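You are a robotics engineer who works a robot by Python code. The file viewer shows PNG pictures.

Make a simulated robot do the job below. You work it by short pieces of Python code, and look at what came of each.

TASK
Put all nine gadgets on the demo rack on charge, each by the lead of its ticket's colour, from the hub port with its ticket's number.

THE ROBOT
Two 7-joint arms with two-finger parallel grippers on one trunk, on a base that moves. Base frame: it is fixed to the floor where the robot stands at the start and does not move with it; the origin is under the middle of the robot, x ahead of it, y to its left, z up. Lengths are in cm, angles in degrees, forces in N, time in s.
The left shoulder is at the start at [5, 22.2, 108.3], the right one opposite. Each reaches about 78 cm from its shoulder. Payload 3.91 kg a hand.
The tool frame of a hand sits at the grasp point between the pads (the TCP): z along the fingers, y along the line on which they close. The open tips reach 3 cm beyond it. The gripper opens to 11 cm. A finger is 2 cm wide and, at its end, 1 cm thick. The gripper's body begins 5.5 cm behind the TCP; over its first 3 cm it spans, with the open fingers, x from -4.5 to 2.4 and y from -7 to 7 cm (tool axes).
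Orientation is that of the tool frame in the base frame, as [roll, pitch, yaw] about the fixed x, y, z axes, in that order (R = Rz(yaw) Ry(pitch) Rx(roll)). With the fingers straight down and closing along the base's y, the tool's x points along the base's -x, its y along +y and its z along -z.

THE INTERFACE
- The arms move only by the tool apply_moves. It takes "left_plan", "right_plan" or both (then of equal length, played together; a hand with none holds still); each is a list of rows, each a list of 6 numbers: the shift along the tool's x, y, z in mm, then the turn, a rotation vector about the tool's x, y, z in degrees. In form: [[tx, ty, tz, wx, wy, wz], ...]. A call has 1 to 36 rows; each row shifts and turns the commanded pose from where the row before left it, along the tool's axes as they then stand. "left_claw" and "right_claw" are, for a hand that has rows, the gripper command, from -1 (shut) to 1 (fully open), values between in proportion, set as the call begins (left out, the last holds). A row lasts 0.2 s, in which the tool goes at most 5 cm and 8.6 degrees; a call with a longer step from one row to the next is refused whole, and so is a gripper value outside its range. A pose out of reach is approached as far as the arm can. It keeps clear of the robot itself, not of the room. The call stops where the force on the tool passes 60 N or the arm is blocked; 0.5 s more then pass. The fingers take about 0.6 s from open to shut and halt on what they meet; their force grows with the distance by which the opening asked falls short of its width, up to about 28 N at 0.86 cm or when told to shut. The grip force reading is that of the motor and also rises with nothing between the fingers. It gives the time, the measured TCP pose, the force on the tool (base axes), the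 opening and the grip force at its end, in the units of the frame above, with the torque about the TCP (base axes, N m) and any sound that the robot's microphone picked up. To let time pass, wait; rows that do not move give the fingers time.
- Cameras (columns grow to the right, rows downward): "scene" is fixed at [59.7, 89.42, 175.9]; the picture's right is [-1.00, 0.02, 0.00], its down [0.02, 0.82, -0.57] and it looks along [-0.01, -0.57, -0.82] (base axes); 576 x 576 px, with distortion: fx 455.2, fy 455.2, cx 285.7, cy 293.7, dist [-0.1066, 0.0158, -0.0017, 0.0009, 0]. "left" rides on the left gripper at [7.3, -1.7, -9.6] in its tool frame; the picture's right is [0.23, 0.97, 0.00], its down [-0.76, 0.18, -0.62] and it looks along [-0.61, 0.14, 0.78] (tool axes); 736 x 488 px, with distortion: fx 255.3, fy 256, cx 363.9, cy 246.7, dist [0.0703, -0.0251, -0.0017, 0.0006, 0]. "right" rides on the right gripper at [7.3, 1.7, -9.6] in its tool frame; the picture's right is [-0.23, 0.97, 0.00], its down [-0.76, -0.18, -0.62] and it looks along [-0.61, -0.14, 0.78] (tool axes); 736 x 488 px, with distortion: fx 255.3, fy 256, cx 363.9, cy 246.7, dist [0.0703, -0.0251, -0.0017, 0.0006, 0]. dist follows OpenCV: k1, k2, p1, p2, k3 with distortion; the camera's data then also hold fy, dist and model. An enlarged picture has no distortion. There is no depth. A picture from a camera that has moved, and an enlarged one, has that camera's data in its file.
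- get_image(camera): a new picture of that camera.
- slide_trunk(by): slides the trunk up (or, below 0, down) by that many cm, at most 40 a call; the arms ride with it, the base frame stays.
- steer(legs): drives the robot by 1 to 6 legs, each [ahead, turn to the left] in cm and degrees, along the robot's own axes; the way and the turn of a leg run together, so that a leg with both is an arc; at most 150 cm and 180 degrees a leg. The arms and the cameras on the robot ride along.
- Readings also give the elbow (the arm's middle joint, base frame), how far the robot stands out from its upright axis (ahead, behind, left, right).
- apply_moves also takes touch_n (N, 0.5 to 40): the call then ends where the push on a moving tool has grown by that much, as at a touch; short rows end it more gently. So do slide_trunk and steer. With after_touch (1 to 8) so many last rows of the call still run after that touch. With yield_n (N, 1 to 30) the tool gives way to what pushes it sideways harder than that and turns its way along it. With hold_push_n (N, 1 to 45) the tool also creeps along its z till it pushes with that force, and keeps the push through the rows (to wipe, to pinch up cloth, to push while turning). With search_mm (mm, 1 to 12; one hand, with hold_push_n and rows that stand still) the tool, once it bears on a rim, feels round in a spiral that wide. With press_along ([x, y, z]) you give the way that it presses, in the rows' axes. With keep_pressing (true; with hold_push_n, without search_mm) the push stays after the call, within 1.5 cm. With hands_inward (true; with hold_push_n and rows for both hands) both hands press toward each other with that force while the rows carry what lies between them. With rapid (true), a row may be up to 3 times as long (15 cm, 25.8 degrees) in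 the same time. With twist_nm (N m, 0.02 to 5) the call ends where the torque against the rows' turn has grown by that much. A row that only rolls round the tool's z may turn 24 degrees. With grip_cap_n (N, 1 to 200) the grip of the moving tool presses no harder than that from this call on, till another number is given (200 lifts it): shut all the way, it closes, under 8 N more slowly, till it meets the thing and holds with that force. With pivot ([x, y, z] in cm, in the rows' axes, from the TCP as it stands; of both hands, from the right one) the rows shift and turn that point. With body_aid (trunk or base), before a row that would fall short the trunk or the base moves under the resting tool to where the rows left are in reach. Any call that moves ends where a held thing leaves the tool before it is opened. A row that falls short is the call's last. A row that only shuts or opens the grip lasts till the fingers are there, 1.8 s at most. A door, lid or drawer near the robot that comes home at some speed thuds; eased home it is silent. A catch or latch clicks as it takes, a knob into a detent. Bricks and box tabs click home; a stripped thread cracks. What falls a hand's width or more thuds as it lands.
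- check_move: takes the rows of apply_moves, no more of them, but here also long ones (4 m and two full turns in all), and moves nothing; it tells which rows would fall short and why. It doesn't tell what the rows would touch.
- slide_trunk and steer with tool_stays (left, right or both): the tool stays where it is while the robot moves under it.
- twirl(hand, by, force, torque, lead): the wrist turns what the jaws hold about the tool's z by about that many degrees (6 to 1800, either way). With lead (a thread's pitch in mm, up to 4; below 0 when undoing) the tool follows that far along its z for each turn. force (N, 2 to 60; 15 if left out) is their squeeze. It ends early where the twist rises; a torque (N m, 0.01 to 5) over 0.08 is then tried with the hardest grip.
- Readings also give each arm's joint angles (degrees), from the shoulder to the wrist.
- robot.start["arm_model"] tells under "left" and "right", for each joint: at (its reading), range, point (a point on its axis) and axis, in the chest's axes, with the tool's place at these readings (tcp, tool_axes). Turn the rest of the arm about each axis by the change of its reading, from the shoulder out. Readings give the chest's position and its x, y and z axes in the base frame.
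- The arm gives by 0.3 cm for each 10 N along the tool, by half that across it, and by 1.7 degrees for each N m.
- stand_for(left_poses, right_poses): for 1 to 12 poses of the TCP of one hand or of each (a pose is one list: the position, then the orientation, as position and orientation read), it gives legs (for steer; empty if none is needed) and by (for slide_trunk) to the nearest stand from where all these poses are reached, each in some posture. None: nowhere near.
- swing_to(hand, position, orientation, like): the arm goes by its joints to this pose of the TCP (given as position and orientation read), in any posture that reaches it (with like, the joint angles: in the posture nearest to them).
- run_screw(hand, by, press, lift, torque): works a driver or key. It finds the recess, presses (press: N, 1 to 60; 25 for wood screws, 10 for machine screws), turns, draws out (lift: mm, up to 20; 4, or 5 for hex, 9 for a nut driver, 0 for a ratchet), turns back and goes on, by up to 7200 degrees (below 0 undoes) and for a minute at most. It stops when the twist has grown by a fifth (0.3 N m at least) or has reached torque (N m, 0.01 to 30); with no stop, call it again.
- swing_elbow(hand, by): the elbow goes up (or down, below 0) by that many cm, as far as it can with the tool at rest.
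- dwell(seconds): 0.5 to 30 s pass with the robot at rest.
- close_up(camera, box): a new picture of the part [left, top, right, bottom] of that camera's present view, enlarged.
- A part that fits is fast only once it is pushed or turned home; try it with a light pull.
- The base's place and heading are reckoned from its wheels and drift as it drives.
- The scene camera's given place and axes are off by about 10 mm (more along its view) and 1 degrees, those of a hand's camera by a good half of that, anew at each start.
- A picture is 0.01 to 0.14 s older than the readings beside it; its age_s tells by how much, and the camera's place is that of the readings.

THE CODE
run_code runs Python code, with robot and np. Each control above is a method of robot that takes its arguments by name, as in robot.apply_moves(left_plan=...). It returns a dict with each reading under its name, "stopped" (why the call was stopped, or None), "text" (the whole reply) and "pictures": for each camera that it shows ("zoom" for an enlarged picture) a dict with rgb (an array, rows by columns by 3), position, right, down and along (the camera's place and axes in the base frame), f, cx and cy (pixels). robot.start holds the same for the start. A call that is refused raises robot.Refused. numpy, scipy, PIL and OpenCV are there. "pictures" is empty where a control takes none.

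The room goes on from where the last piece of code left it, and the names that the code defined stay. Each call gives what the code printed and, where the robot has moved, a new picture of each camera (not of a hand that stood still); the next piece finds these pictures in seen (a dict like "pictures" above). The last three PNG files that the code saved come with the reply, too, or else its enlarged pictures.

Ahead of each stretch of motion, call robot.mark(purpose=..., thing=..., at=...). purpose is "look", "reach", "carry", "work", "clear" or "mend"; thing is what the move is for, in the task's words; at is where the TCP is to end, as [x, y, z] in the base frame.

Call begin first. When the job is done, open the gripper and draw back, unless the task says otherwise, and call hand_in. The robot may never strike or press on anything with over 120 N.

Request:
begin()

```text
The code runs in /workdir/runs/start0.
t: 0.0
left_position: [37.31, 37.07, 121.58]
left_orientation: [180.0, 0.0, 180.0]
left_ft_force: [0.5, -0.1, 0.8]
left_torque: [0.0, -0.01, -0.02]
left_finger_gap: 10.99
left_finger_force: 0.0
left_joint angles: [-11.3, 136.4, 31.3, 78.1, 134.0, -109.0, 13.9]
left_elbow: [10.92, 42.17, 129.83]
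right_position: [33.95, -1.98, 123.78]
right_orientation: [179.9, 0.1, -179.9]
right_ft_force: [-0.2, -0.6, -0.1]
right_torque: [0.01, 0.01, 0.04]
right_finger_gap: 11.02
right_finger_force: 0.0
right_joint angles: [135.0, 11.5, -82.4, 73.1, 131.1, -115.2, 74.2]
right_elbow: [25.84, -26.07, 129.32]
trunk travel left (down, up): [-32.5, 15.7]
robot x, y, heading: [-0.1, 0.04, 0.0]
stands out: [41.9, 29.3, 49.1, 32.7]
chest position: [0.08, 0.02, 108.3]
chest axes: [[1.0, 0.0, 0.0], [0.0, 1.0, 0.0], [0.0, 0.0, 1.0]]
at 0 s; pictures: scene, right, left
```

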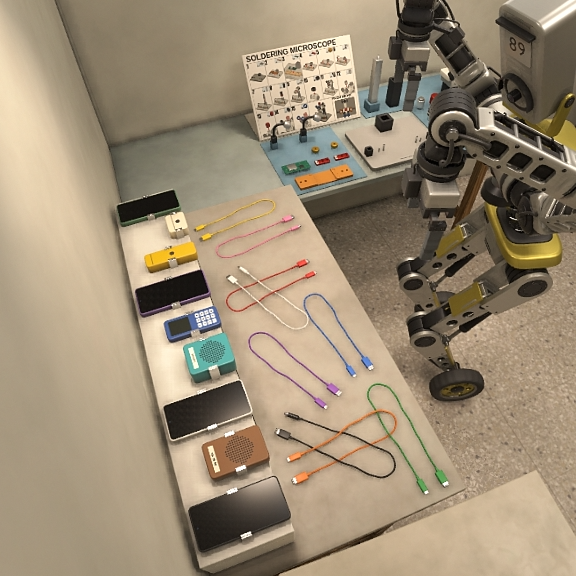

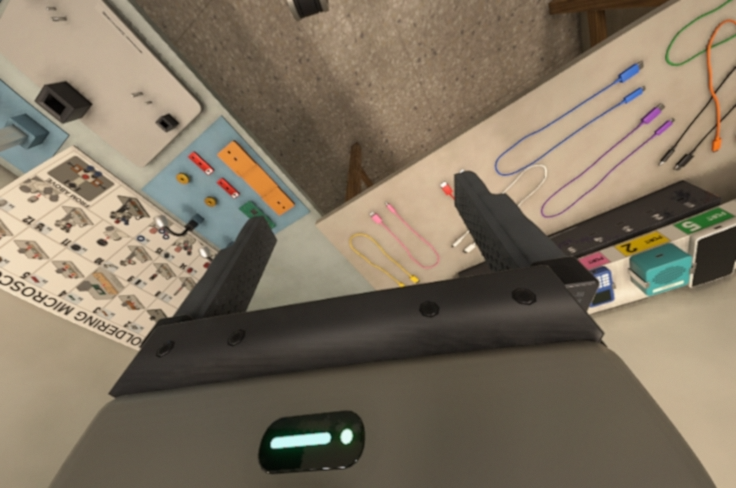

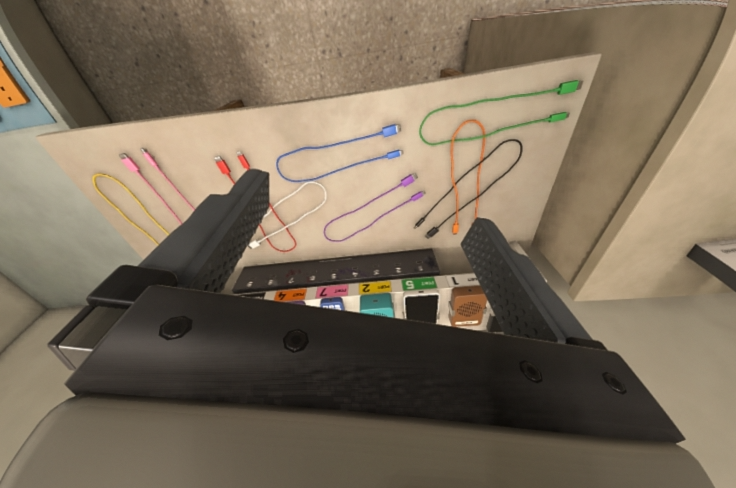

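```python
import numpy as np, cv2, json
from PIL import Image
s=robot.start
print(s.keys())
print(s['text'] if 'text' in s else '')
for k,v in s['pictures'].items():
    print(k,{a:(b if a!='rgb' else b.shape) for a,b in v.items()})
print(s['arm_model'])
r=robot.close_up(camera='scene',box=[100,170,330,400]); Image.fromarray(r['pictures']['zoom']['rgb']).save('a.png')
print({a:(b if a!='rgb' else b.shape) for a,b in r['pictures']['zoom'].items()}); print(r['text'])
r=robot.close_up(camera='scene',box=[150,340,470,576]); Image.fromarray(r['pictures']['zoom']['rgb']).save('b.png')
r=robot.close_up(camera='left',box=[220,200,520,350]); Image.fromarray(r['pictures']['zoom']['rgb']).save('c.png')
```

```text
dict_keys(['stopped', 'text', 't', 'left_position', 'left_orientation', 'left_ft_force', 'left_torque', 'left_finger_gap', 'left_finger_force', 'left_joint angles', 'left_elbow', 'right_position', 'right_orientation', 'right_ft_force', 'right_torque', 'right_finger_gap', 'right_finger_force', 'right_joint angles', 'right_elbow', 'trunk travel left (down, up)', 'robot x, y, heading', 'stands out', 'chest position', 'chest axes', 'pictures', 'arm_model'])
t: 0.0
left_position: [37.31, 37.07, 121.58]
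left_orientation: [180.0, 0.0, 180.0]
left_ft_force: [0.5, -0.1, 0.8]
left_torque: [0.0, -0.01, -0.02]
left_finger_gap: 10.99
left_finger_force: 0.0
left_joint angles: [-11.3, 136.4, 31.3, 78.1, 134.0, -109.0, 13.9]
left_elbow: [10.92, 42.17, 129.83]
right_position: [33.95, -1.98, 123.78]
right_orientation: [179.9, 0.1, -179.9]
right_ft_force: [-0.2, -0.6, -0.1]
right_torque: [0.01, 0.01, 0.04]
right_finger_gap: 11.02
right_finger_force: 0.0
right_joint angles: [135.0, 11.5, -82.4, 73.1, 131.1, -115.2, 74.2]
right_elbow: [25.84, -26.07, 129.32]
trunk travel left (down, up): [-32.5, 15.7]
robot x, y, heading: [-0.1, 0.04, 0.0]
stands out: [41.9, 29.3, 49.1, 32.7]
chest position: [0.08, 0.02, 108.3]
chest axes: [[1.0, 0.0, 0.0], [0.0, 1.0, 0.0], [0.0, 0.0, 1.0]]
scene {'position': array([ 59.7 ,  89.42, 175.9 ]), 'right': array([-0.9998,  0.0196,  0.    ]), 'down': array([ 0.0161,  0.8181, -0.5748]), 'along': array([-0.0113, -0.5747, -0.8183]), 'f': 455.2, 'cx': 285.7, 'cy': 293.7, 'fy': 455.2, 'dist': array([-0.1066,  0.0158, -0.0017,  0.0009,  0.    ]), 'model': 'radial', 'age_s': 0.022, 'rgb': (576, 576, 3)}
right {'position': array([ 26.89,  -0.3 , 133.47]), 'right': array([0.2261, 0.9741, 0.0019]), 'down': array([ 0.7615, -0.178 ,  0.6232]), 'along': array([ 0.6074, -0.1395, -0.7821]), 'f': 255.3, 'cx': 363.9, 'cy': 246.7, 'fy': 256.0, 'dist': array([ 0.0703, -0.0251, -0.0017,  0.0006,  0.    ]), 'model': 'radial', 'age_s': 0.027, 'rgb': (488, 736, 3)}
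left {'position': array([ 30.16,  35.12, 131.1 ]), 'right': array([-0.2273,  0.9738, -0.001 ]), 'down': array([0.7603, 0.1781, 0.6248]), 'along': array([ 0.6086,  0.1412, -0.7809]), 'f': 255.3, 'cx': 363.9, 'cy': 246.7, 'fy': 256.0, 'dist': array([ 0.0703, -0.0251, -0.0017,  0.0006,  0.    ]), 'model': 'radial', 'age_s': 0.023, 'rgb': (488, 736, 3)}
{'left': {'at': [-11.3, 136.38, 31.31, 78.1, 134.01, -109.04, 13.86], 'range': [[-66.0, 170.0], [-23.0, 147.0], [-147.0, 147.0], [2.0, 144.0], [-164.0, 164.0], [-115.0, 115.0], [-172.0, 172.0]], 'point': [[5.0, 15.78, 0.0], [5.0, 22.22, 0.0], [6.27, 28.38, 6.34], [11.04, 42.0, 21.49], [19.4, 41.43, 25.82], [37.37, 37.0, 32.21], [37.38, 37.0, 26.71]], 'axis': [[0.0, -1.0, 0.0], [0.9806, 0.0, -0.196], [-0.1419, -0.6899, -0.7099], [0.3941, 0.6185, -0.6799], [-0.9178, 0.2258, -0.3266], [-0.239, -0.971, 0.0001], [-0.0004, 0.0002, 1.0]], 'slides': [False, False, False, False, False, False, False], 'tcp': [37.38, 37.0, 13.21], 'tool_axes': [[-1.0, -0.0005, -0.0004], [-0.0005, 1.0, -0.0002], [0.0004, -0.0002, -1.0]]}, 'right': {'at': [135.04, 11.49, -82.4, 73.05, 131.12, -115.16, 74.24], 'range': [[-66.0, 170.0], [-23.0, 147.0], [-147.0, 147.0], [2.0, 144.0], [-164.0, 164.0], [-115.0, 115.0], [-172.0, 172.0]], 'point': [[5.0, -15.78, 0.0], [5.0, -22.22, 0.0], [11.18, -24.0, 6.19], [25.7, -26.21, 21.1], [29.26, -19.13, 26.21], [34.08, -2.07, 34.54], [34.08, -2.07, 29.04]], 'axis': [[0.0, -1.0, 0.0], [0.7076, 0.0, -0.7066], [0.6925, -0.1991, 0.6934], [-0.72, -0.1296, 0.6818], [0.2458, 0.8711, 0.4251], [0.9624, -0.2716, 0.0001], [0.0001, -0.0001, -1.0]], 'slides': [False, False, False, False, False, False, False], 'tcp': [34.08, -2.07, 15.54], 'tool_axes': [[-1.0, 0.0, -0.0001], [0.0, 1.0, -0.0001], [0.0001, -0.0001, -1.0]]}}
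{'position': array([ 59.7 ,  89.42, 175.9 ]), 'right': array([-0.9998,  0.0196,  0.    ]), 'down': array([ 0.0161,  0.8181, -0.5748]), 'along': array([-0.0113, -0.5747, -0.8183]), 'f': 1111.0, 'cx': 466.1, 'cy': 309.3, 'age_s': 0.022, 'rgb': (576, 576, 3)}
2.44 times; it has an f, cx and cy of its own
at 0 s; pictures: a.png, b.png, c.png
```

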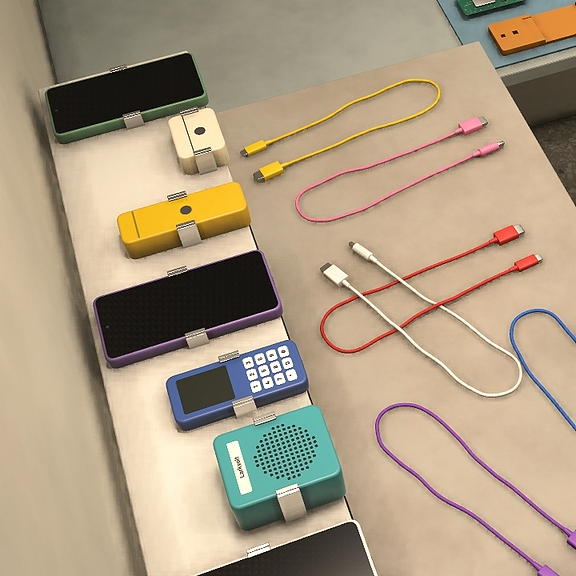

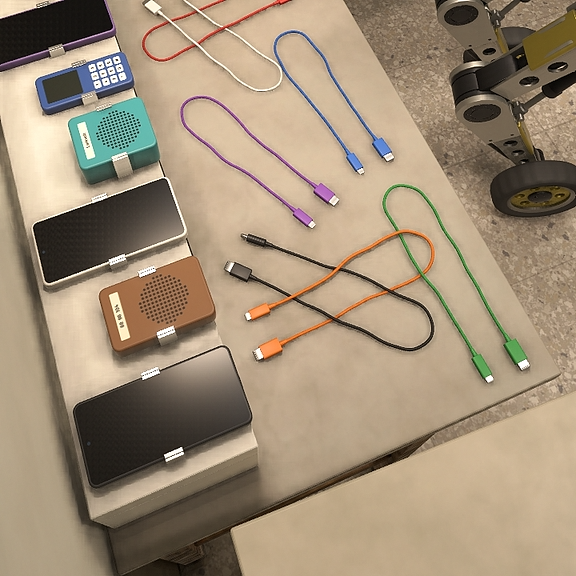

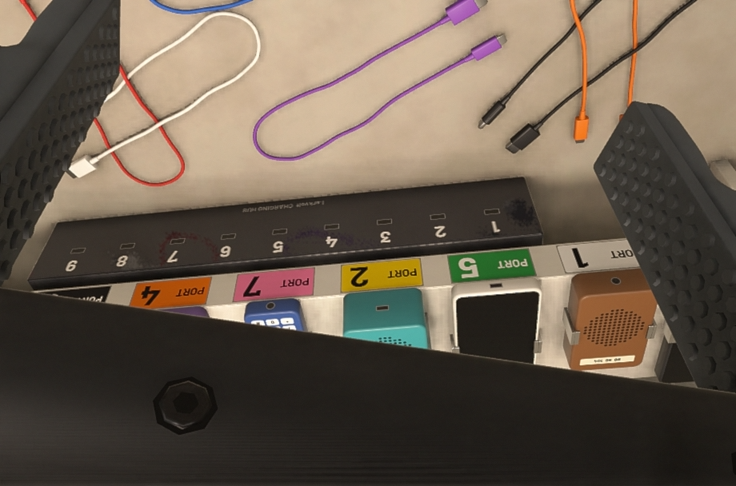

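```python
def zoom(cam,box,name=None,flip=False):
    r=robot.close_up(camera=cam,box=[int(b) for b in box]); p=r['pictures']['zoom']
    if name:
        im=p['rgb']
        if flip: im=im[::-1,::-1]
        Image.fromarray(np.ascontiguousarray(im)).save(name)
    return p
z1=zoom('left',[225,235,375,335],'a.png')
z2=zoom('left',[360,235,510,335],'b.png')
z3=zoom('right',[540,160,736,310],'c.png')
```

```text
at 0 s; pictures: a.png, b.png, c.png
```

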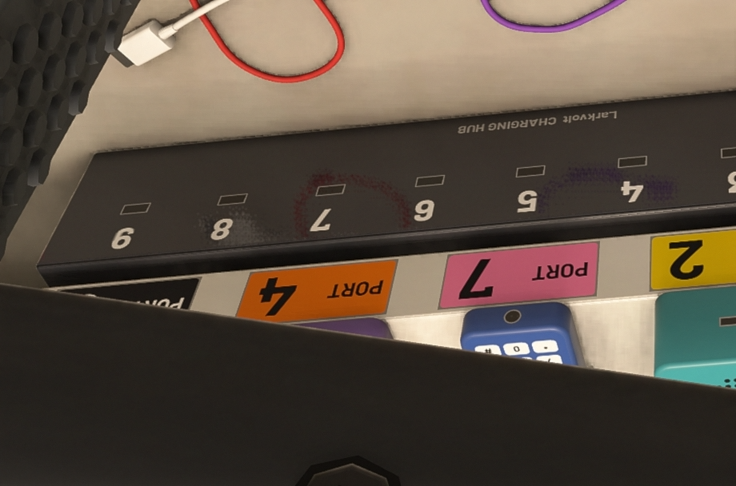

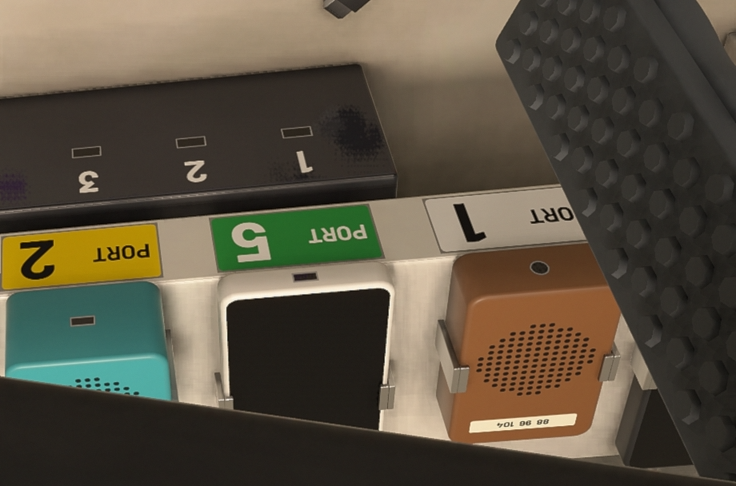

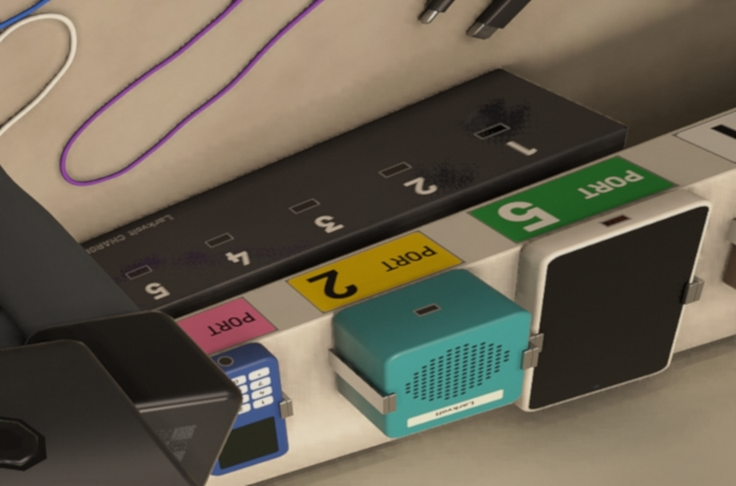

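```python
from scipy.spatial.transform import Rotation as Rot
from scipy.optimize import least_squares
np.set_printoptions(precision=2,suppress=True,linewidth=160)
def camR(p): return np.array([p['right'],p['down'],p['along']]).T
def Kd(p):
    K=np.array([[p['f'],0,p['cx']],[0,p.get('fy',p['f']),p['cy']],[0,0,1.]])
    d=np.array(p['dist'],float) if p.get('dist') is not None else np.zeros(5)
    return K,d
def ray(p,uv):
    K,d=Kd(p)
    n=cv2.undistortPointsIter(np.array(uv,float).reshape(-1,1,2),K,d,None,None,(cv2.TERM_CRITERIA_COUNT|cv2.TERM_CRITERIA_EPS,50,1e-9)).reshape(-1,2)
    v=np.c_[n,np.ones(len(n))]@camR(p).T
    v/=np.linalg.norm(v,axis=1)[:,None]
    return v[0] if np.ndim(uv)==1 else v
def proj(p,X):
    X=np.asarray(X,float); K,d=Kd(p)
    c=(X.reshape(-1,3)-p['position'])@camR(p)
    x=c[:,0]/c[:,2]; y=c[:,1]/c[:,2]; r2=x*x+y*y
    k=1+d[0]*r2+d[1]*r2*r2+d[4]*r2**3
    xd=x*k+2*d[2]*x*y+d[3]*(r2+2*x*x); yd=y*k+d[2]*(r2+2*y*y)+2*d[3]*x*y
    uv=np.c_[K[0,0]*xd+K[0,2],K[1,1]*yd+K[1,2]]
    return uv[0] if X.ndim==1 else uv
def onplane(p,uv,z=None,n=None,d=None):
    if n is None: n=np.array([0,0,1.]); d=z
    v=ray(p,uv); t=(d-p['position']@n)/(v@n)
    return p['position']+(v*t[:,None] if v.ndim==2 else v*t)
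def tri(obs):
    A=np.zeros((3,3));b=np.zeros(3)
    for p,uv in obs:
        v=ray(p,uv); M=np.eye(3)-np.outer(v,v); A+=M; b+=M@p['position']
    X=np.linalg.solve(A,b)
    return X,[np.round(proj(p,X)-np.array(uv),1).tolist() for p,uv in obs]
S0=robot.start['pictures']
sc,L0,R0=S0['scene'],S0['left'],S0['right']
print('table corner',tri([(sc,(291.5,185.5)),(L0,(38,136)),(R0,(316,222))]))
print('table corner2',tri([(sc,(467,490)),(L0,(602,54))]))
print('blue A',tri([(sc,(367,363)),(L0,(390,130)),(R0,(629,72))]))
print('purple A',tri([(sc,(334,389)),(L0,(409,180)),(R0,(652,114))]))
print('pink A',tri([(sc,(288,218)),(L0,(131,165)),(R0,(377,219))]))
print('port1',tri([(z2,(296,132)),(z3,(492,131))]))
print('port2',tri([(z2,(190,142)),(z3,(395,170))]))
print('port3',tri([(z2,(87,152)),(z3,(304,206))]))
print('port4',tri([(z1,(632,162)),(z3,(219,240))]))
print('port5',tri([(z1,(530,171)),(z3,(138,273))]))
print('teal',tri([(z2,(82,321)),(z3,(427,310))]))
print('white',tri([(z2,(305,276)),(z3,(616,221))]))
print('blue',tri([(z1,(512,316)),(z3,(225,360))]))
print('hub bottom corner',tri([(z2,(361,65)),(z3,(502,68))]))
print('hub top corner',tri([(z2,(395,174)),(z3,(627,127))]))
print('ticket5 corners',tri([(z2,(369,205)),(z3,(620,156))]),tri([(z2,(383,258)),(z3,(675,186))]),tri([(z2,(210,219)),(z3,(470,213))]))
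```

```text
table corner (array([ 56.7 , -18.17,  81.75]), [[-2.9, -2.5], [-1.9, -4.5], [2.7, -2.0]])
table corner2 (array([23.72, 71.59, 80.69]), [[-4.9, -0.8], [7.3, -6.4]])
blue A (array([41.25, 42.33, 80.69]), [[-5.9, -0.9], [-1.0, -3.6], [7.6, -6.7]])
purple A (array([49.34, 48.72, 80.97]), [[-5.6, -1.0], [-1.5, -3.4], [8.0, -4.9]])
pink A (array([58.38, -3.61, 82.4 ]), [[-4.0, -2.5], [-2.9, -3.9], [3.2, -3.6]])
port1 (array([68.73, 58.21, 83.53]), [[0.3, -2.1], [0.2, 1.6]])
port2 (array([70.52, 53.11, 83.65]), [[0.3, -2.1], [0.2, 1.5]])
port3 (array([72.38, 48.15, 83.65]), [[0.4, -2.4], [0.3, 1.7]])
port4 (array([74.04, 43.03, 83.89]), [[0.5, -2.9], [0.4, 2.0]])
port5 (array([75.83, 37.99, 83.99]), [[0.4, -2.2], [0.3, 1.5]])
teal (array([72.6 , 47.57, 94.52]), [[0.5, -4.6], [1.2, 3.2]])
white (array([69.28, 57.19, 92.86]), [[0.3, -3.2], [0.7, 2.3]])
blue (array([75.8 , 38.04, 93.4 ]), [[0.8, -5.3], [1.2, 3.6]])
hub bottom corner (array([67.48, 62.33, 78.51]), [[0.2, -1.3], [0.0, 1.0]])
hub top corner (array([67.56, 62.3 , 86.82]), [[0.3, -2.2], [0.3, 1.7]])
ticket5 corners (array([68.4 , 60.94, 88.4 ]), [[0.3, -2.6], [0.4, 2.0]]) (array([68.64, 61.03, 91.52]), [[0.4, -3.6], [0.8, 2.7]]) (array([70.75, 53.66, 88.72]), [[0.3, -2.7], [0.5, 1.9]])
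at 0 s; pictures: none, as the robot has not moved
```

```python
def sheet(ims,cols,name,scale=1):
    h=max(i.shape[0] for i in ims); w=max(i.shape[1] for i in ims)
    rows=(len(ims)+cols-1)//cols
    S=np.zeros((rows*h,cols*w,3),np.uint8)
    for k,i in enumerate(ims): S[(k//cols)*h:(k//cols)*h+i.shape[0],(k%cols)*w:(k%cols)*w+i.shape[1]]=i
    if scale!=1: S=cv2.resize(S,None,fx=scale,fy=scale,interpolation=cv2.INTER_AREA if scale<1 else cv2.INTER_CUBIC)
    Image.fromarray(S).save(name)
SZ={}
for nm,(u,v) in dict(green=(432,480),blk=(290,425),org=(297,468),purp=(328,396),blue=(360,367),wht=(238,275),red=(306,268),pink=(292,222),yel=(205,232)).items():
    SZ[nm]=zoom('scene',[u-32,v-32,u+32,v+32])
k=list(SZ)
sheet([SZ[n]['rgb'] for n in k[:4]],2,'a.png')
sheet([SZ[n]['rgb'] for n in k[4:8]],2,'b.png')
g=zoom('scene',[380,20,500,260])
sheet([SZ['yel']['rgb'],g['rgb']],2,'c.png')
```

```text
at 0 s; pictures: a.png, b.png, c.png
```

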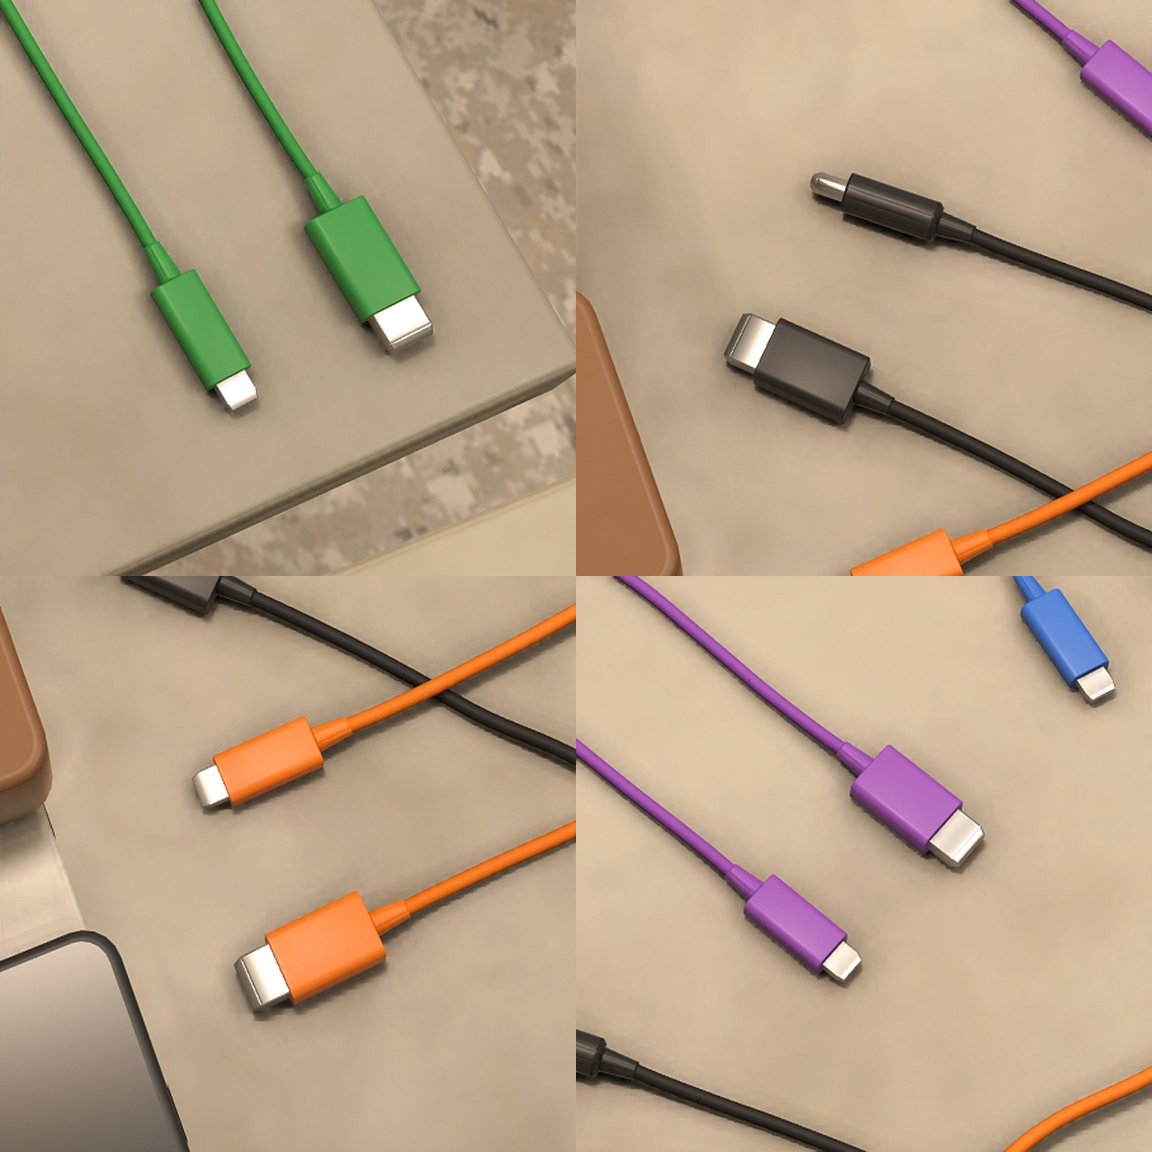

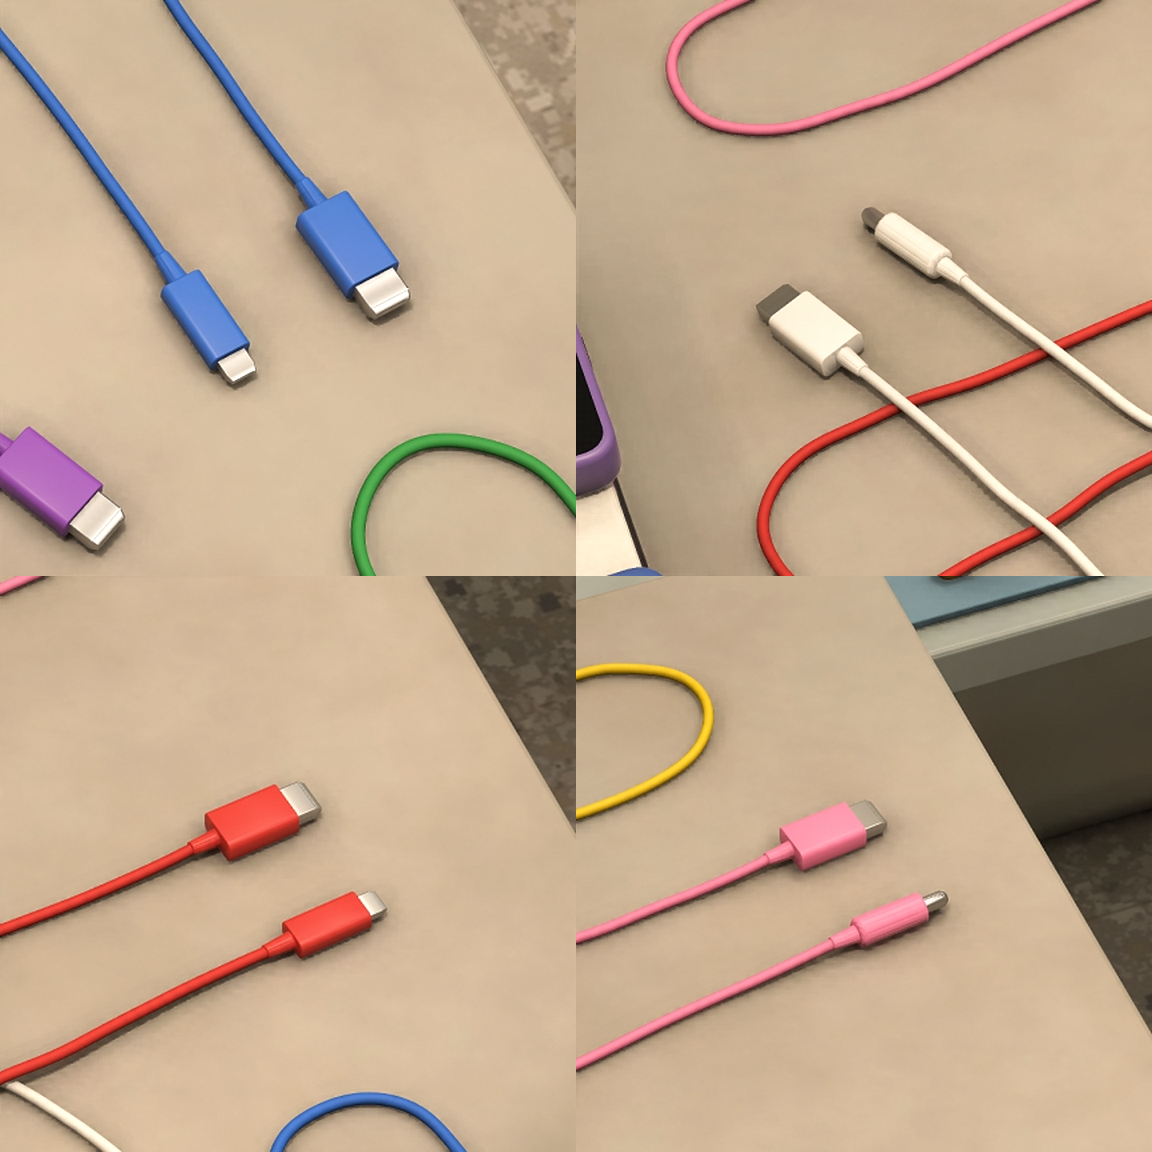

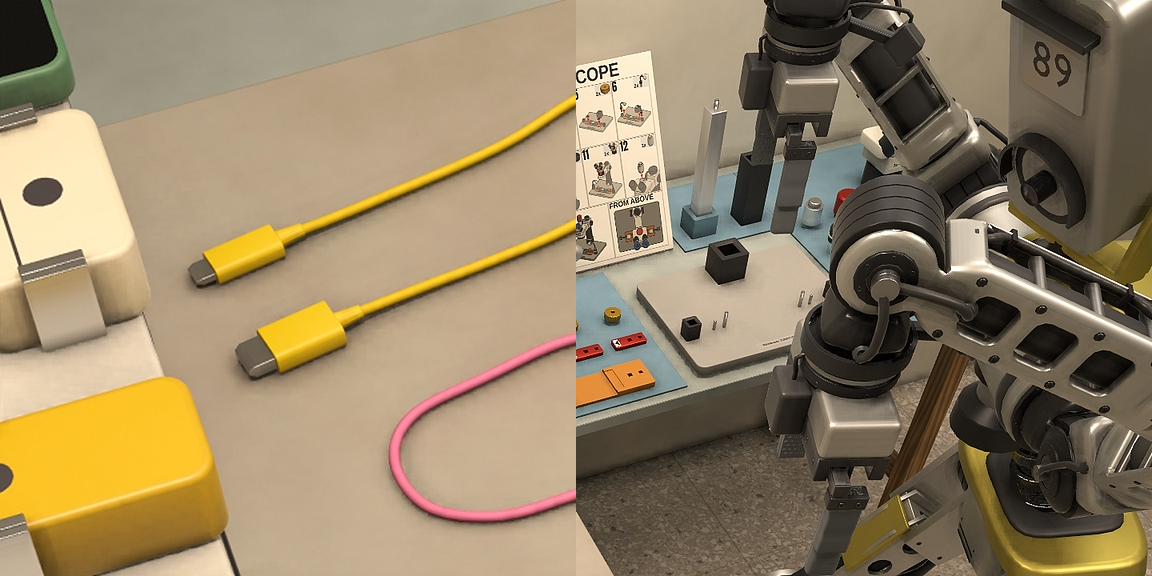

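```python
def adj(p,d):
    q=dict(p); R=camR(p)@Rot.from_rotvec(np.radians(d[3:6])).as_matrix()
    q['position']=p['position']+camR(p)@d[:3]; q['right'],q['down'],q['along']=R.T
    return q
obs={
'c1':[('s',sc,(291.5,185.5)),('l',L0,(38,136)),('r',R0,(316,222))],
'c2':[('s',sc,(467,490)),('l',L0,(602,54))],
'bA':[('s',sc,(367,363)),('l',L0,(390,130)),('r',R0,(629,72))],
'bC':[('s',sc,(351,371)),('l',L0,(394,154)),('r',R0,(633,95))],
'pA':[('s',sc,(334,389)),('l',L0,(409,180)),('r',R0,(652,114))],
'pC':[('s',sc,(320,403)),('l',L0,(418,196)),('r',R0,(663,127))],
'kA':[('s',sc,(288,218)),('l',L0,(131,165)),('r',R0,(377,219))],
'gA':[('s',sc,(440,477)),('l',L0,(567,88))],
'gC':[('s',sc,(422,485)),('l',L0,(558,117))],
'oC':[('s',sc,(295,457)),('l',L0,(456,229)),('r',R0,(716,144))],
'p1':[('l',z2,(296,132)),('r',z3,(492,131))],
'p3':[('l',z2,(87,152)),('r',z3,(304,206))],
'p5':[('l',z1,(530,171)),('r',z3,(138,273))],
'teal':[('l',z2,(82,321)),('r',z3,(427,310))],
'white':[('l',z2,(305,276)),('r',z3,(616,221))],
'blue':[('l',z1,(512,316)),('r',z3,(225,360))],
'hb':[('l',z2,(361,65)),('r',z3,(502,68))],
'ht':[('l',z2,(395,174)),('r',z3,(627,127))]}
names=list(obs)
X0=np.array([tri([(p,uv) for _,p,uv in obs[n]])[0] for n in names])
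def res(x):
    D=dict(s=x[:6],l=x[6:12],r=x[12:18]); X=x[18:].reshape(-1,3); r=[]
    for i,n in enumerate(names):
        for c,p,uv in obs[n]: r+=list(proj(adj(p,D[c]),X[i])-uv)
    r+=list(x[:3]/0.7)+list(x[3:6]/0.7)+list(x[6:18]/0.35)
    zs=[X[names.index(n),2] for n in ['bA','pA','kA','gA','bC','pC','gC','oC']]
    r+=list((np.array(zs)-np.mean(zs))/0.1)+[(X[names.index(n),2]-np.mean(zs)+0.6)/0.1 for n in ['c1','c2','hb']]
    return np.array(r)
so=least_squares(res,np.r_[np.zeros(18),X0.ravel()])
print(so.x[:18].reshape(3,6),so.cost)
XX=dict(zip(names,so.x[18:].reshape(-1,3)))
e=XX['c2']-XX['c1']; yaw=np.arctan2(-e[0],e[1]); print('yaw',np.degrees(yaw))
e=XX['p1']-XX['p5']; print('yaw',np.degrees(np.arctan2(-e[0],e[1])))
T=Rot.from_euler('z',yaw).as_matrix()
for n in names: print(n,XX[n],XX[n]@T)
scA=adj(sc,so.x[:6]); LA=adj(L0,so.x[6:12])
def ortho(p,z,u0,u1,v0,v1,res_=10,grid=10,TT=None):
    TT=T if TT is None else TT
    us=u1-(np.arange(int((u1-u0)*res_))+.5)/res_; vs=v1-(np.arange(int((v1-v0)*res_))+.5)/res_
    V,U=np.meshgrid(vs,us); P=np.c_[U.ravel(),V.ravel(),np.full(U.size,z)]@TT.T
    uv=proj(p,P).astype(np.float32)
    im=cv2.remap(p['rgb'],uv[:,0].reshape(U.shape),uv[:,1].reshape(U.shape),cv2.INTER_CUBIC)
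    if grid:
        for u in np.arange(np.ceil(u0/grid)*grid,u1,grid):
            y=int((u1-u)*res_); im[y,::3]=(0,255,255); cv2.putText(im,'%g'%u,(2,y-2),0,0.45,(0,255,255),1)
        for v in np.arange(np.ceil(v0/grid)*grid,v1,grid):
            x=min(int((v1-v)*res_),im.shape[1]-1); im[::3,x]=(0,255,255); cv2.putText(im,'%g'%v,(x+2,12),0,0.45,(0,255,255),1)
    return im
zt=XX['hb'][2]
Image.fromarray(ortho(scA,zt+0.4,35,105,-45,75,11)).save('a.png')
print(tri([(scA,(536,472)),(LA,(470,20))]))
```

```text
[[-0.29  0.36 -0.26  0.11 -0.92  0.01]
 [-0.42 -0.26  0.36  0.07  0.3   0.11]
 [ 0.24  0.08 -0.5   0.29 -0.04  0.07]] 13.376180309865395
yaw 20.327185691116455
yaw 20.600835455369456
c1 [ 58.18 -19.57  79.74] [ 47.76 -38.56  79.74]
c2 [24.44 71.53 79.74] [47.76 58.58 79.74]
bA [41.81 42.47 80.33] [53.96 25.3  80.33]
bC [45.75 44.45 80.33] [58.34 25.79 80.33]
pA [50.01 48.99 80.36] [63.91 28.57 80.36]
pC [53.14 52.13 80.31] [67.94 30.42 80.31]
kA [59.89 -4.46 80.39] [ 54.61 -24.98  80.39]
gA [29.53 68.94 80.37] [51.64 54.39 80.37]
gC [33.52 70.44 80.38] [55.91 54.41 80.38]
oC [59.07 63.95 80.34] [77.61 39.45 80.34]
p1 [67.44 57.29 84.83] [83.14 30.3  84.83]
p3 [71.19 47.65 84.68] [83.31 19.96 84.68]
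p5 [74.75 37.82 84.75] [83.24  9.5  84.75]
teal [71.38 47.02 95.35] [83.27 19.29 95.35]
white [67.94 56.22 93.95] [83.24 29.12 93.95]
blue [74.74 37.82 94.04] [83.22  9.5  94.04]
hb [66.28 61.41 79.84] [83.48 34.56 79.84]
ht [66.2  61.14 88.16] [83.32 34.34 88.16]
(array([15.34, 60.29, 72.37]), [[-51.8, -27.6], [81.5, -63.4]])
at 0 s; pictures: a.png
```

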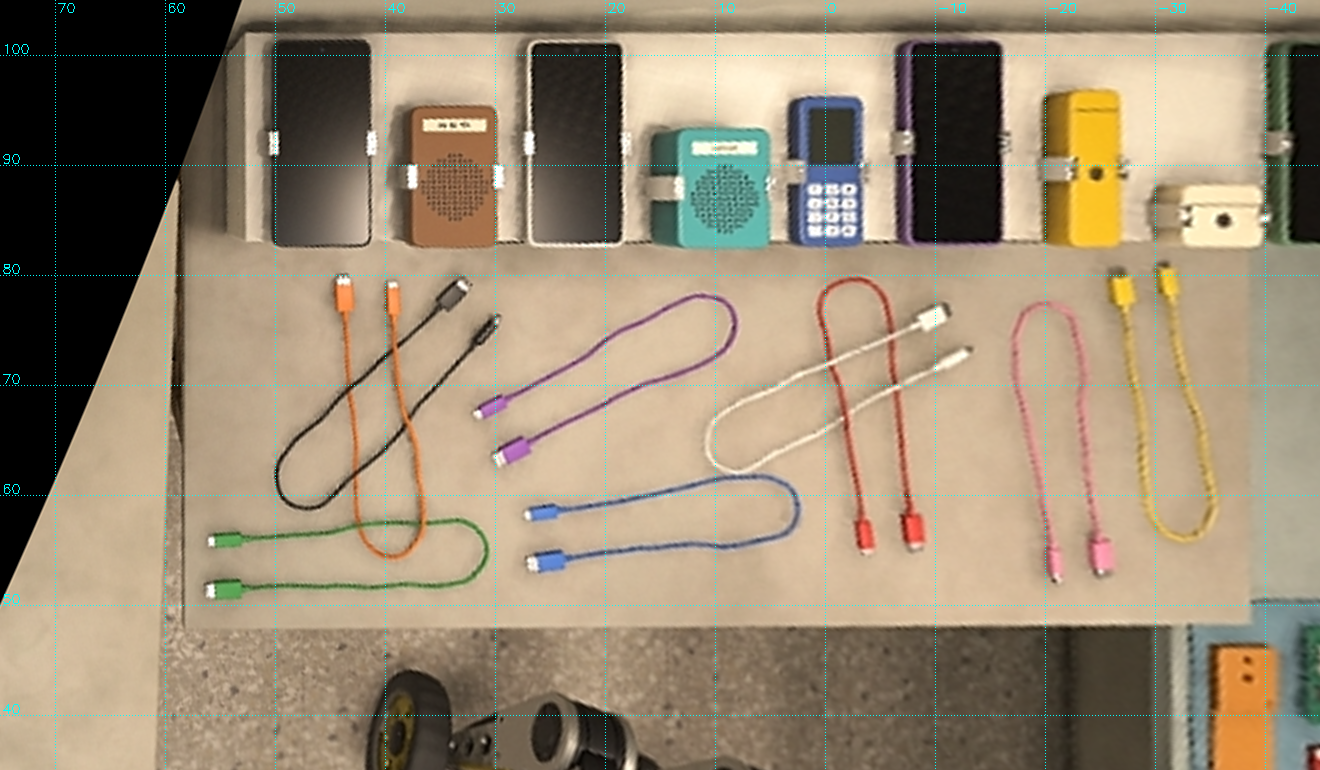

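```python
RA=adj(R0,so.x[12:18])
X,e=tri([(scA,(536,472)),(LA,(727,5))]); print('cab top',X@T,e)
print('cab floor',onplane(LA,(470,20),0)@T)
print('cab top edge',onplane(scA,(283,576),X[2])@T)
X,e=tri([(scA,(326,178)),(RA,(255,176))]); print('orange plate',X@T,e)
print('wheel',onplane(scA,(455,395),0)@T)
a=zoom('scene',[405,170,475,280]); b=zoom('left',[150,150,330,300]); c=zoom('scene',[380,30,450,140])
sheet([a['rgb'],c['rgb']],2,'a.png'); Image.fromarray(b['rgb']).save('b.png')
Image.fromarray(zoom('scene',[340,150,576,420])['rgb']).save('c.png')
```

```text
cab top [41.41 61.34 94.18] [[-6.0, 0.0], [7.1, -6.2]]
cab floor [41.74 62.41  0.  ]
cab top edge [87.79 59.96 94.18]
orange plate [ 32.06 -46.73  71.26] [[-0.3, -0.3], [0.2, -0.6]]
wheel [-1.51 20.29  0.  ]
at 0 s; pictures: a.png, b.png, c.png
```

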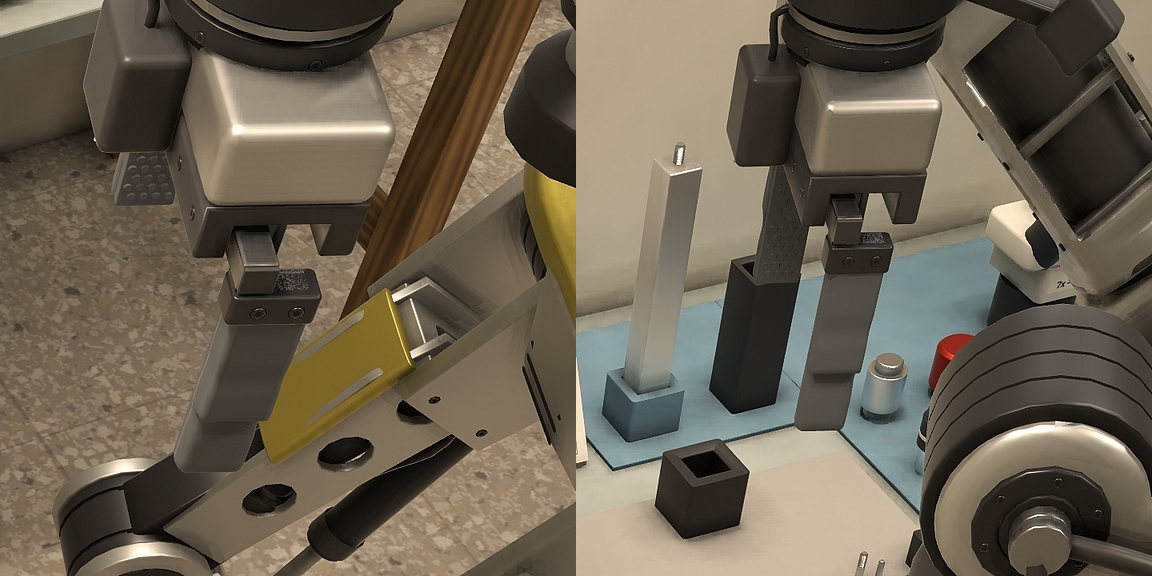

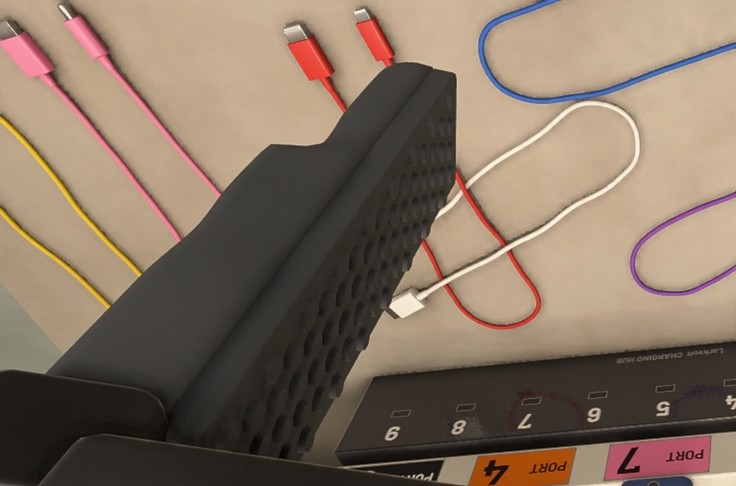

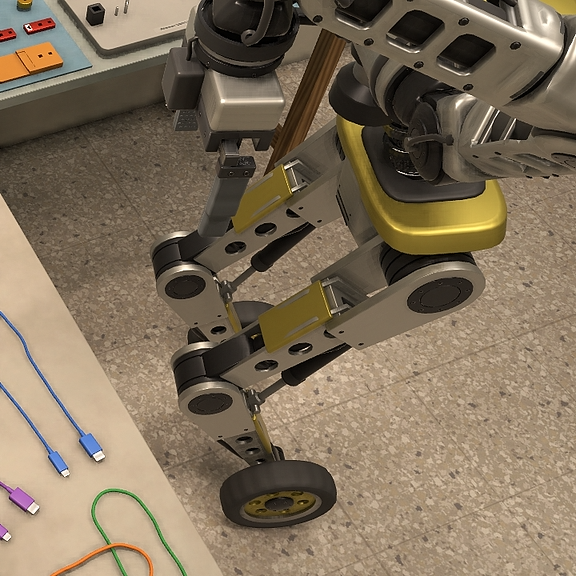

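```python
AM=robot.start['arm_model']
def rotm(a,t):
    K=np.array([[0,-a[2],a[1]],[a[2],0,-a[0]],[-a[1],a[0],0]]); return np.eye(3)+np.sin(t)*K+(1-np.cos(t))*K@K
MD={}
for h in AM:
    m=AM[h]; ax=np.array(m['axis']); ax/=np.linalg.norm(ax,axis=1)[:,None]
    MD[h]=dict(at=np.array(m['at']),rg=np.array(m['range']),pt=np.array(m['point']),ax=ax,tcp=np.array(m['tcp']),R=Rot.from_matrix(np.array(m['tool_axes']).T).as_matrix())
def fk(h,q,jac=False):
    m=MD[h]; R=np.eye(3); t=np.zeros(3); A=[];P=[]
    for i in range(7):
        A.append(R@m['ax'][i]); P.append(R@m['pt'][i]+t)
        Ri=rotm(m['ax'][i],np.radians(q[i]-m['at'][i]))
        t=t+R@(m['pt'][i]-Ri@m['pt'][i]); R=R@Ri
    p=R@m['tcp']+t; Rt=R@m['R']
    if not jac: return p,Rt,np.array(P)
    A=np.array(A);P=np.array(P)
    return p,Rt,np.r_[np.cross(A,p-P).T,A.T*20],P
def ik(h,p,R,q0,it=40,center=0.15):
    m=MD[h]; q=np.array(q0,float); lo,hi=m['rg'].T; mid=(lo+hi)/2; hw=(hi-lo)/2
    for k in range(it):
        pp,RR,J,P=fk(h,q,True)
        e=np.r_[p-pp,Rot.from_matrix(R@RR.T).as_rotvec()*20]
        Ji=J.T@np.linalg.inv(J@J.T+1.0*np.eye(6))
        g=-((q-mid)/hw)**5*center*(k<it-6)
        dq=Ji@e+(np.eye(7)-Ji@J)@g
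        n=np.abs(dq).max()
        if n>0.3: dq*=0.3/n
        q=np.clip(q+np.degrees(dq),lo,hi)
    pp,RR,P=fk(h,q)
    err=np.linalg.norm(np.r_[p-pp,Rot.from_matrix(R@RR.T).as_rotvec()*20])
    return q,err,np.min(np.minimum(q-lo,hi-q)),P
def Rtool(psi,th,roll=0):
    # plug points along yaw psi; fingers lean forward by th; camera behind
    R0_=np.array([[-1,0,0],[0,1,0],[0,0,-1.]])
    return Rot.from_euler('z',psi,degrees=True).as_matrix()@Rot.from_euler('x',roll,degrees=True).as_matrix()@Rot.from_euler('y',-th,degrees=True).as_matrix()@R0_
print(Rtool(0,30))
plugsA=dict(orange=(78.2,43.8,0),black=(78,33.8,-42),purple=(64,28.4,118),blue=(54,25.2,97),green=(51.4,54.5,90),white=(76,-9.5,-68),red=(57,-8,185),pink=(54.6,-25,185),yellow=(78.5,-27,3))
def chain(h,stand,keys,q0,n=6):
    # keys: (u,v,z of fingertip,psi,th)
    q=q0; worst=0; marg=999; out=[]
    for a,b in zip(keys[:-1],keys[1:]):
        for s in np.linspace(0,1,n+1)[1:]:
            k=np.array(a)*(1-s)+np.array(b)*s; R=Rtool(k[3],k[4]); p=k[:3]-2.6*R[:,2]-np.array(stand)
            q,err,mg,P=ik(h,p,R,q,it=14); worst=max(worst,err); marg=min(marg,mg)
        out.append((q.round(0),P[3]+stand))
    return worst,marg,out
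import time
t0=time.time()
for stand in [(18,10,108.3),(24,10,108.3),(24,10,116),(18,2,112),(24,2,116)]:
    print(stand)
    for h in ['left','right']:
        q0=MD[h]['at']; v0=stand[1]+(30 if h=='left' else -10)
        w,m,o=chain(h,stand,[(stand[0]+36,v0,stand[2]+12,0,0),(65,v0,95,0,30)],q0,10); q0=o[-1][0]
        line=h+': '
        for nm,(u,v,ps) in plugsA.items():
            best=None
            for p_ in ([ps,ps-360] if abs(ps)>150 else [ps]):
                w,m,o=chain(h,stand,[(65,v0,95,0,30),(u,v,80.4,p_,30)],q0,8)
                if best is None or (w-m*0.01)<(best[0]-best[1]*0.01): best=(w,m,p_)
            line+='%s%d %.1f/%d  '%(nm,best[2],best[0],best[1])
        for v,z in [(30,84.7),(-11,84.7),(49,94),(-31,94)]:
            w,m,o=chain(h,stand,[(65,v0,95,0,30),(82,v,z,0,30)],q0,8); line+='v%d %.1f/%d '%(v,w,m)
        print(line)
print(time.time()-t0)
```

```text
[[-0.87  0.    0.5 ]
 [ 0.    1.    0.  ]
 [-0.5   0.   -0.87]]
(18, 10, 108.3)
left: orange0 0.3/0  black-42 5.9/0  purple118 14.1/0  blue97 9.6/0  green90 0.0/14  white-68 39.0/0  red-175 37.4/0  pink-175 53.3/0  yellow3 67.2/0  v30 7.4/0 v-11 49.4/0 v49 0.0/6 v-31 69.5/0 
right: orange0 32.3/0  black-42 29.1/0  purple118 0.0/9  blue97 0.0/23  green90 27.1/0  white-68 0.0/23  red185 0.0/13  pink185 0.0/10  yellow3 0.0/27  v30 23.4/0 v-11 0.0/30 v49 39.8/0 v-31 0.0/28 
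(24, 10, 108.3)
left: orange0 0.0/8  black-42 0.0/0  purple118 8.7/0  blue97 8.4/0  green90 0.0/2  white-68 35.4/0  red-175 34.9/0  pink-175 51.5/0  yellow3 65.1/0  v30 0.2/0 v-11 46.1/0 v49 0.0/15 v-31 66.8/0 
right: orange0 41.9/0  black-42 28.0/0  purple118 0.0/14  blue97 0.0/11  green90 28.2/0  white-68 0.0/17  red185 0.0/9  pink185 0.0/7  yellow3 0.0/14  v30 18.6/0 v-11 0.0/16 v49 35.9/0 v-31 0.0/15 
(24, 10, 116)
left: orange0 3.9/0  black-42 9.4/0  purple118 14.2/0  blue97 14.9/0  green90 0.0/5  white-68 40.2/0  red-175 38.9/0  pink-175 54.7/0  yellow3 68.8/0  v30 7.8/0 v-11 49.5/0 v49 0.0/11 v-31 68.4/0 
right: orange0 35.8/0  black-42 36.8/0  purple118 0.0/15  blue97 0.0/12  green90 29.5/0  white-68 0.0/17  red185 0.0/9  pink185 0.0/7  yellow3 0.0/14  v30 22.7/0 v-11 0.0/16 v49 47.2/0 v-31 0.0/14 
(18, 2, 112)
left: orange0 6.3/0  black-42 10.8/0  purple118 11.3/0  blue97 6.2/0  green90 0.0/17  white-68 33.3/0  red-175 31.7/0  pink-175 46.8/0  yellow3 60.0/0  v30 5.4/0 v-11 42.3/0 v49 0.9/0 v-31 61.2/0 
right: orange0 50.6/0  black-42 39.9/0  purple118 17.4/0  blue97 0.0/14  green90 41.0/0  white-68 0.0/23  red185 0.0/17  pink185 0.0/15  yellow3 0.0/27  v30 27.9/0 v-11 0.0/30 v49 53.9/0 v-31 0.0/28 
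(24, 2, 116)
left: orange0 2.5/0  black-42 9.9/0  purple118 9.7/0  blue97 10.5/0  green90 0.0/6  white-68 32.2/0  red-175 31.4/0  pink-175 46.9/0  yellow3 59.9/0  v30 2.2/0 v-11 40.8/0 v49 0.0/8 v-31 59.3/0 
right: orange0 52.9/0  black-42 38.5/0  purple118 7.9/0  blue97 0.0/13  green90 40.7/0  white-68 0.0/18  red185 0.0/10  pink185 0.0/8  yellow3 0.0/15  v30 26.0/0 v-11 0.0/17 v49 56.3/0 v-31 0.0/15 
17.511492252349854
at 0 s; pictures: none, as the robot has not moved
```

```python
a=zoom('right',[480,0,736,170]); b=zoom('right',[280,100,430,240])
sheet([a['rgb'],b['rgb']],1,'a.png')
print('foot R',tri([(LA,(232,100)),(RA,(355,143))])[0]@T, onplane(RA,(355,143),0)@T, onplane(LA,(232,100),0)@T)
print('foot L',onplane(LA,(440,70),0)@T, onplane(RA,(550,7),0)@T)
def seed(h): 
    return None
rng=np.random.default_rng(0)
for h in ['left','right']:
    R=Rtool(0,30); p=np.array([48,22 if h=='left' else -22,-15])
    sols=[]
    for k in range(25):
        lo,hi=MD[h]['rg'].T; q,err,mg,P=ik(h,p,R,rng.uniform(lo,hi),it=80)
        if err<0.05: sols.append((mg,q,P[3]))
    for s_ in sorted(sols,key=lambda x:-x[0])[:8]: print(h,round(s_[0]),s_[1].round(0),s_[2].round(0))
```

```text
foot R [ 53.81 -32.91   9.89] [ 55.72 -34.61   0.  ] [ 55.28 -37.61   0.  ]
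foot L [55.46 52.44  0.  ] [57.02 53.19  0.  ]
left 26 [ 98.  57. -97. 118.  67. -74.  65.] [23. 46.  2.]
left 26 [  88.   57.  -84.  118. -116.   80. -117.] [23. 46. -1.]
left 26 [  88.   57.  -85.  118. -116.   79. -117.] [23. 46. -0.]
left 26 [  93.   57.  -91.  118. -114.   77. -116.] [23. 46.  1.]
left 26 [  93.   57.  -91.  118. -114.   77. -116.] [23. 46.  1.]
left 26 [  99.   57.  -98.  118. -113.   74. -115.] [23. 46.  3.]
left 26 [ 69.  54. -62. 118.  59. -89.  57.] [23. 45. -6.]
left 15 [  53.   46.  -42.  118.   50. -100.   49.] [ 23.  43. -12.]
right 26 [  88.   57.  -85.  118. -116.   79. -117.] [ 23. -46.  -0.]
right 26 [ 93.  57. -91. 118.  66. -77.  64.] [ 23. -46.   1.]
right 26 [ 92.  57. -89. 118.  65. -77.  64.] [ 23. -46.   1.]
right 26 [ 87.  57. -83. 118.  64. -80.  62.] [ 23. -46.  -1.]
right 12 [-47. 135.  39. 118.  78. -49.  74.] [ 22. -42.  14.]
right 10 [-45. 137.  37. 118.  78. -47.  74.] [ 22. -42.  15.]
right 9 [-44. 138.  35. 118.  79. -46.  75.] [ 22. -41.  15.]
right 9 [ -44.  138.   35.  118. -101.   46. -105.] [ 22. -41.  15.]
at 0 s; pictures: a.png
```

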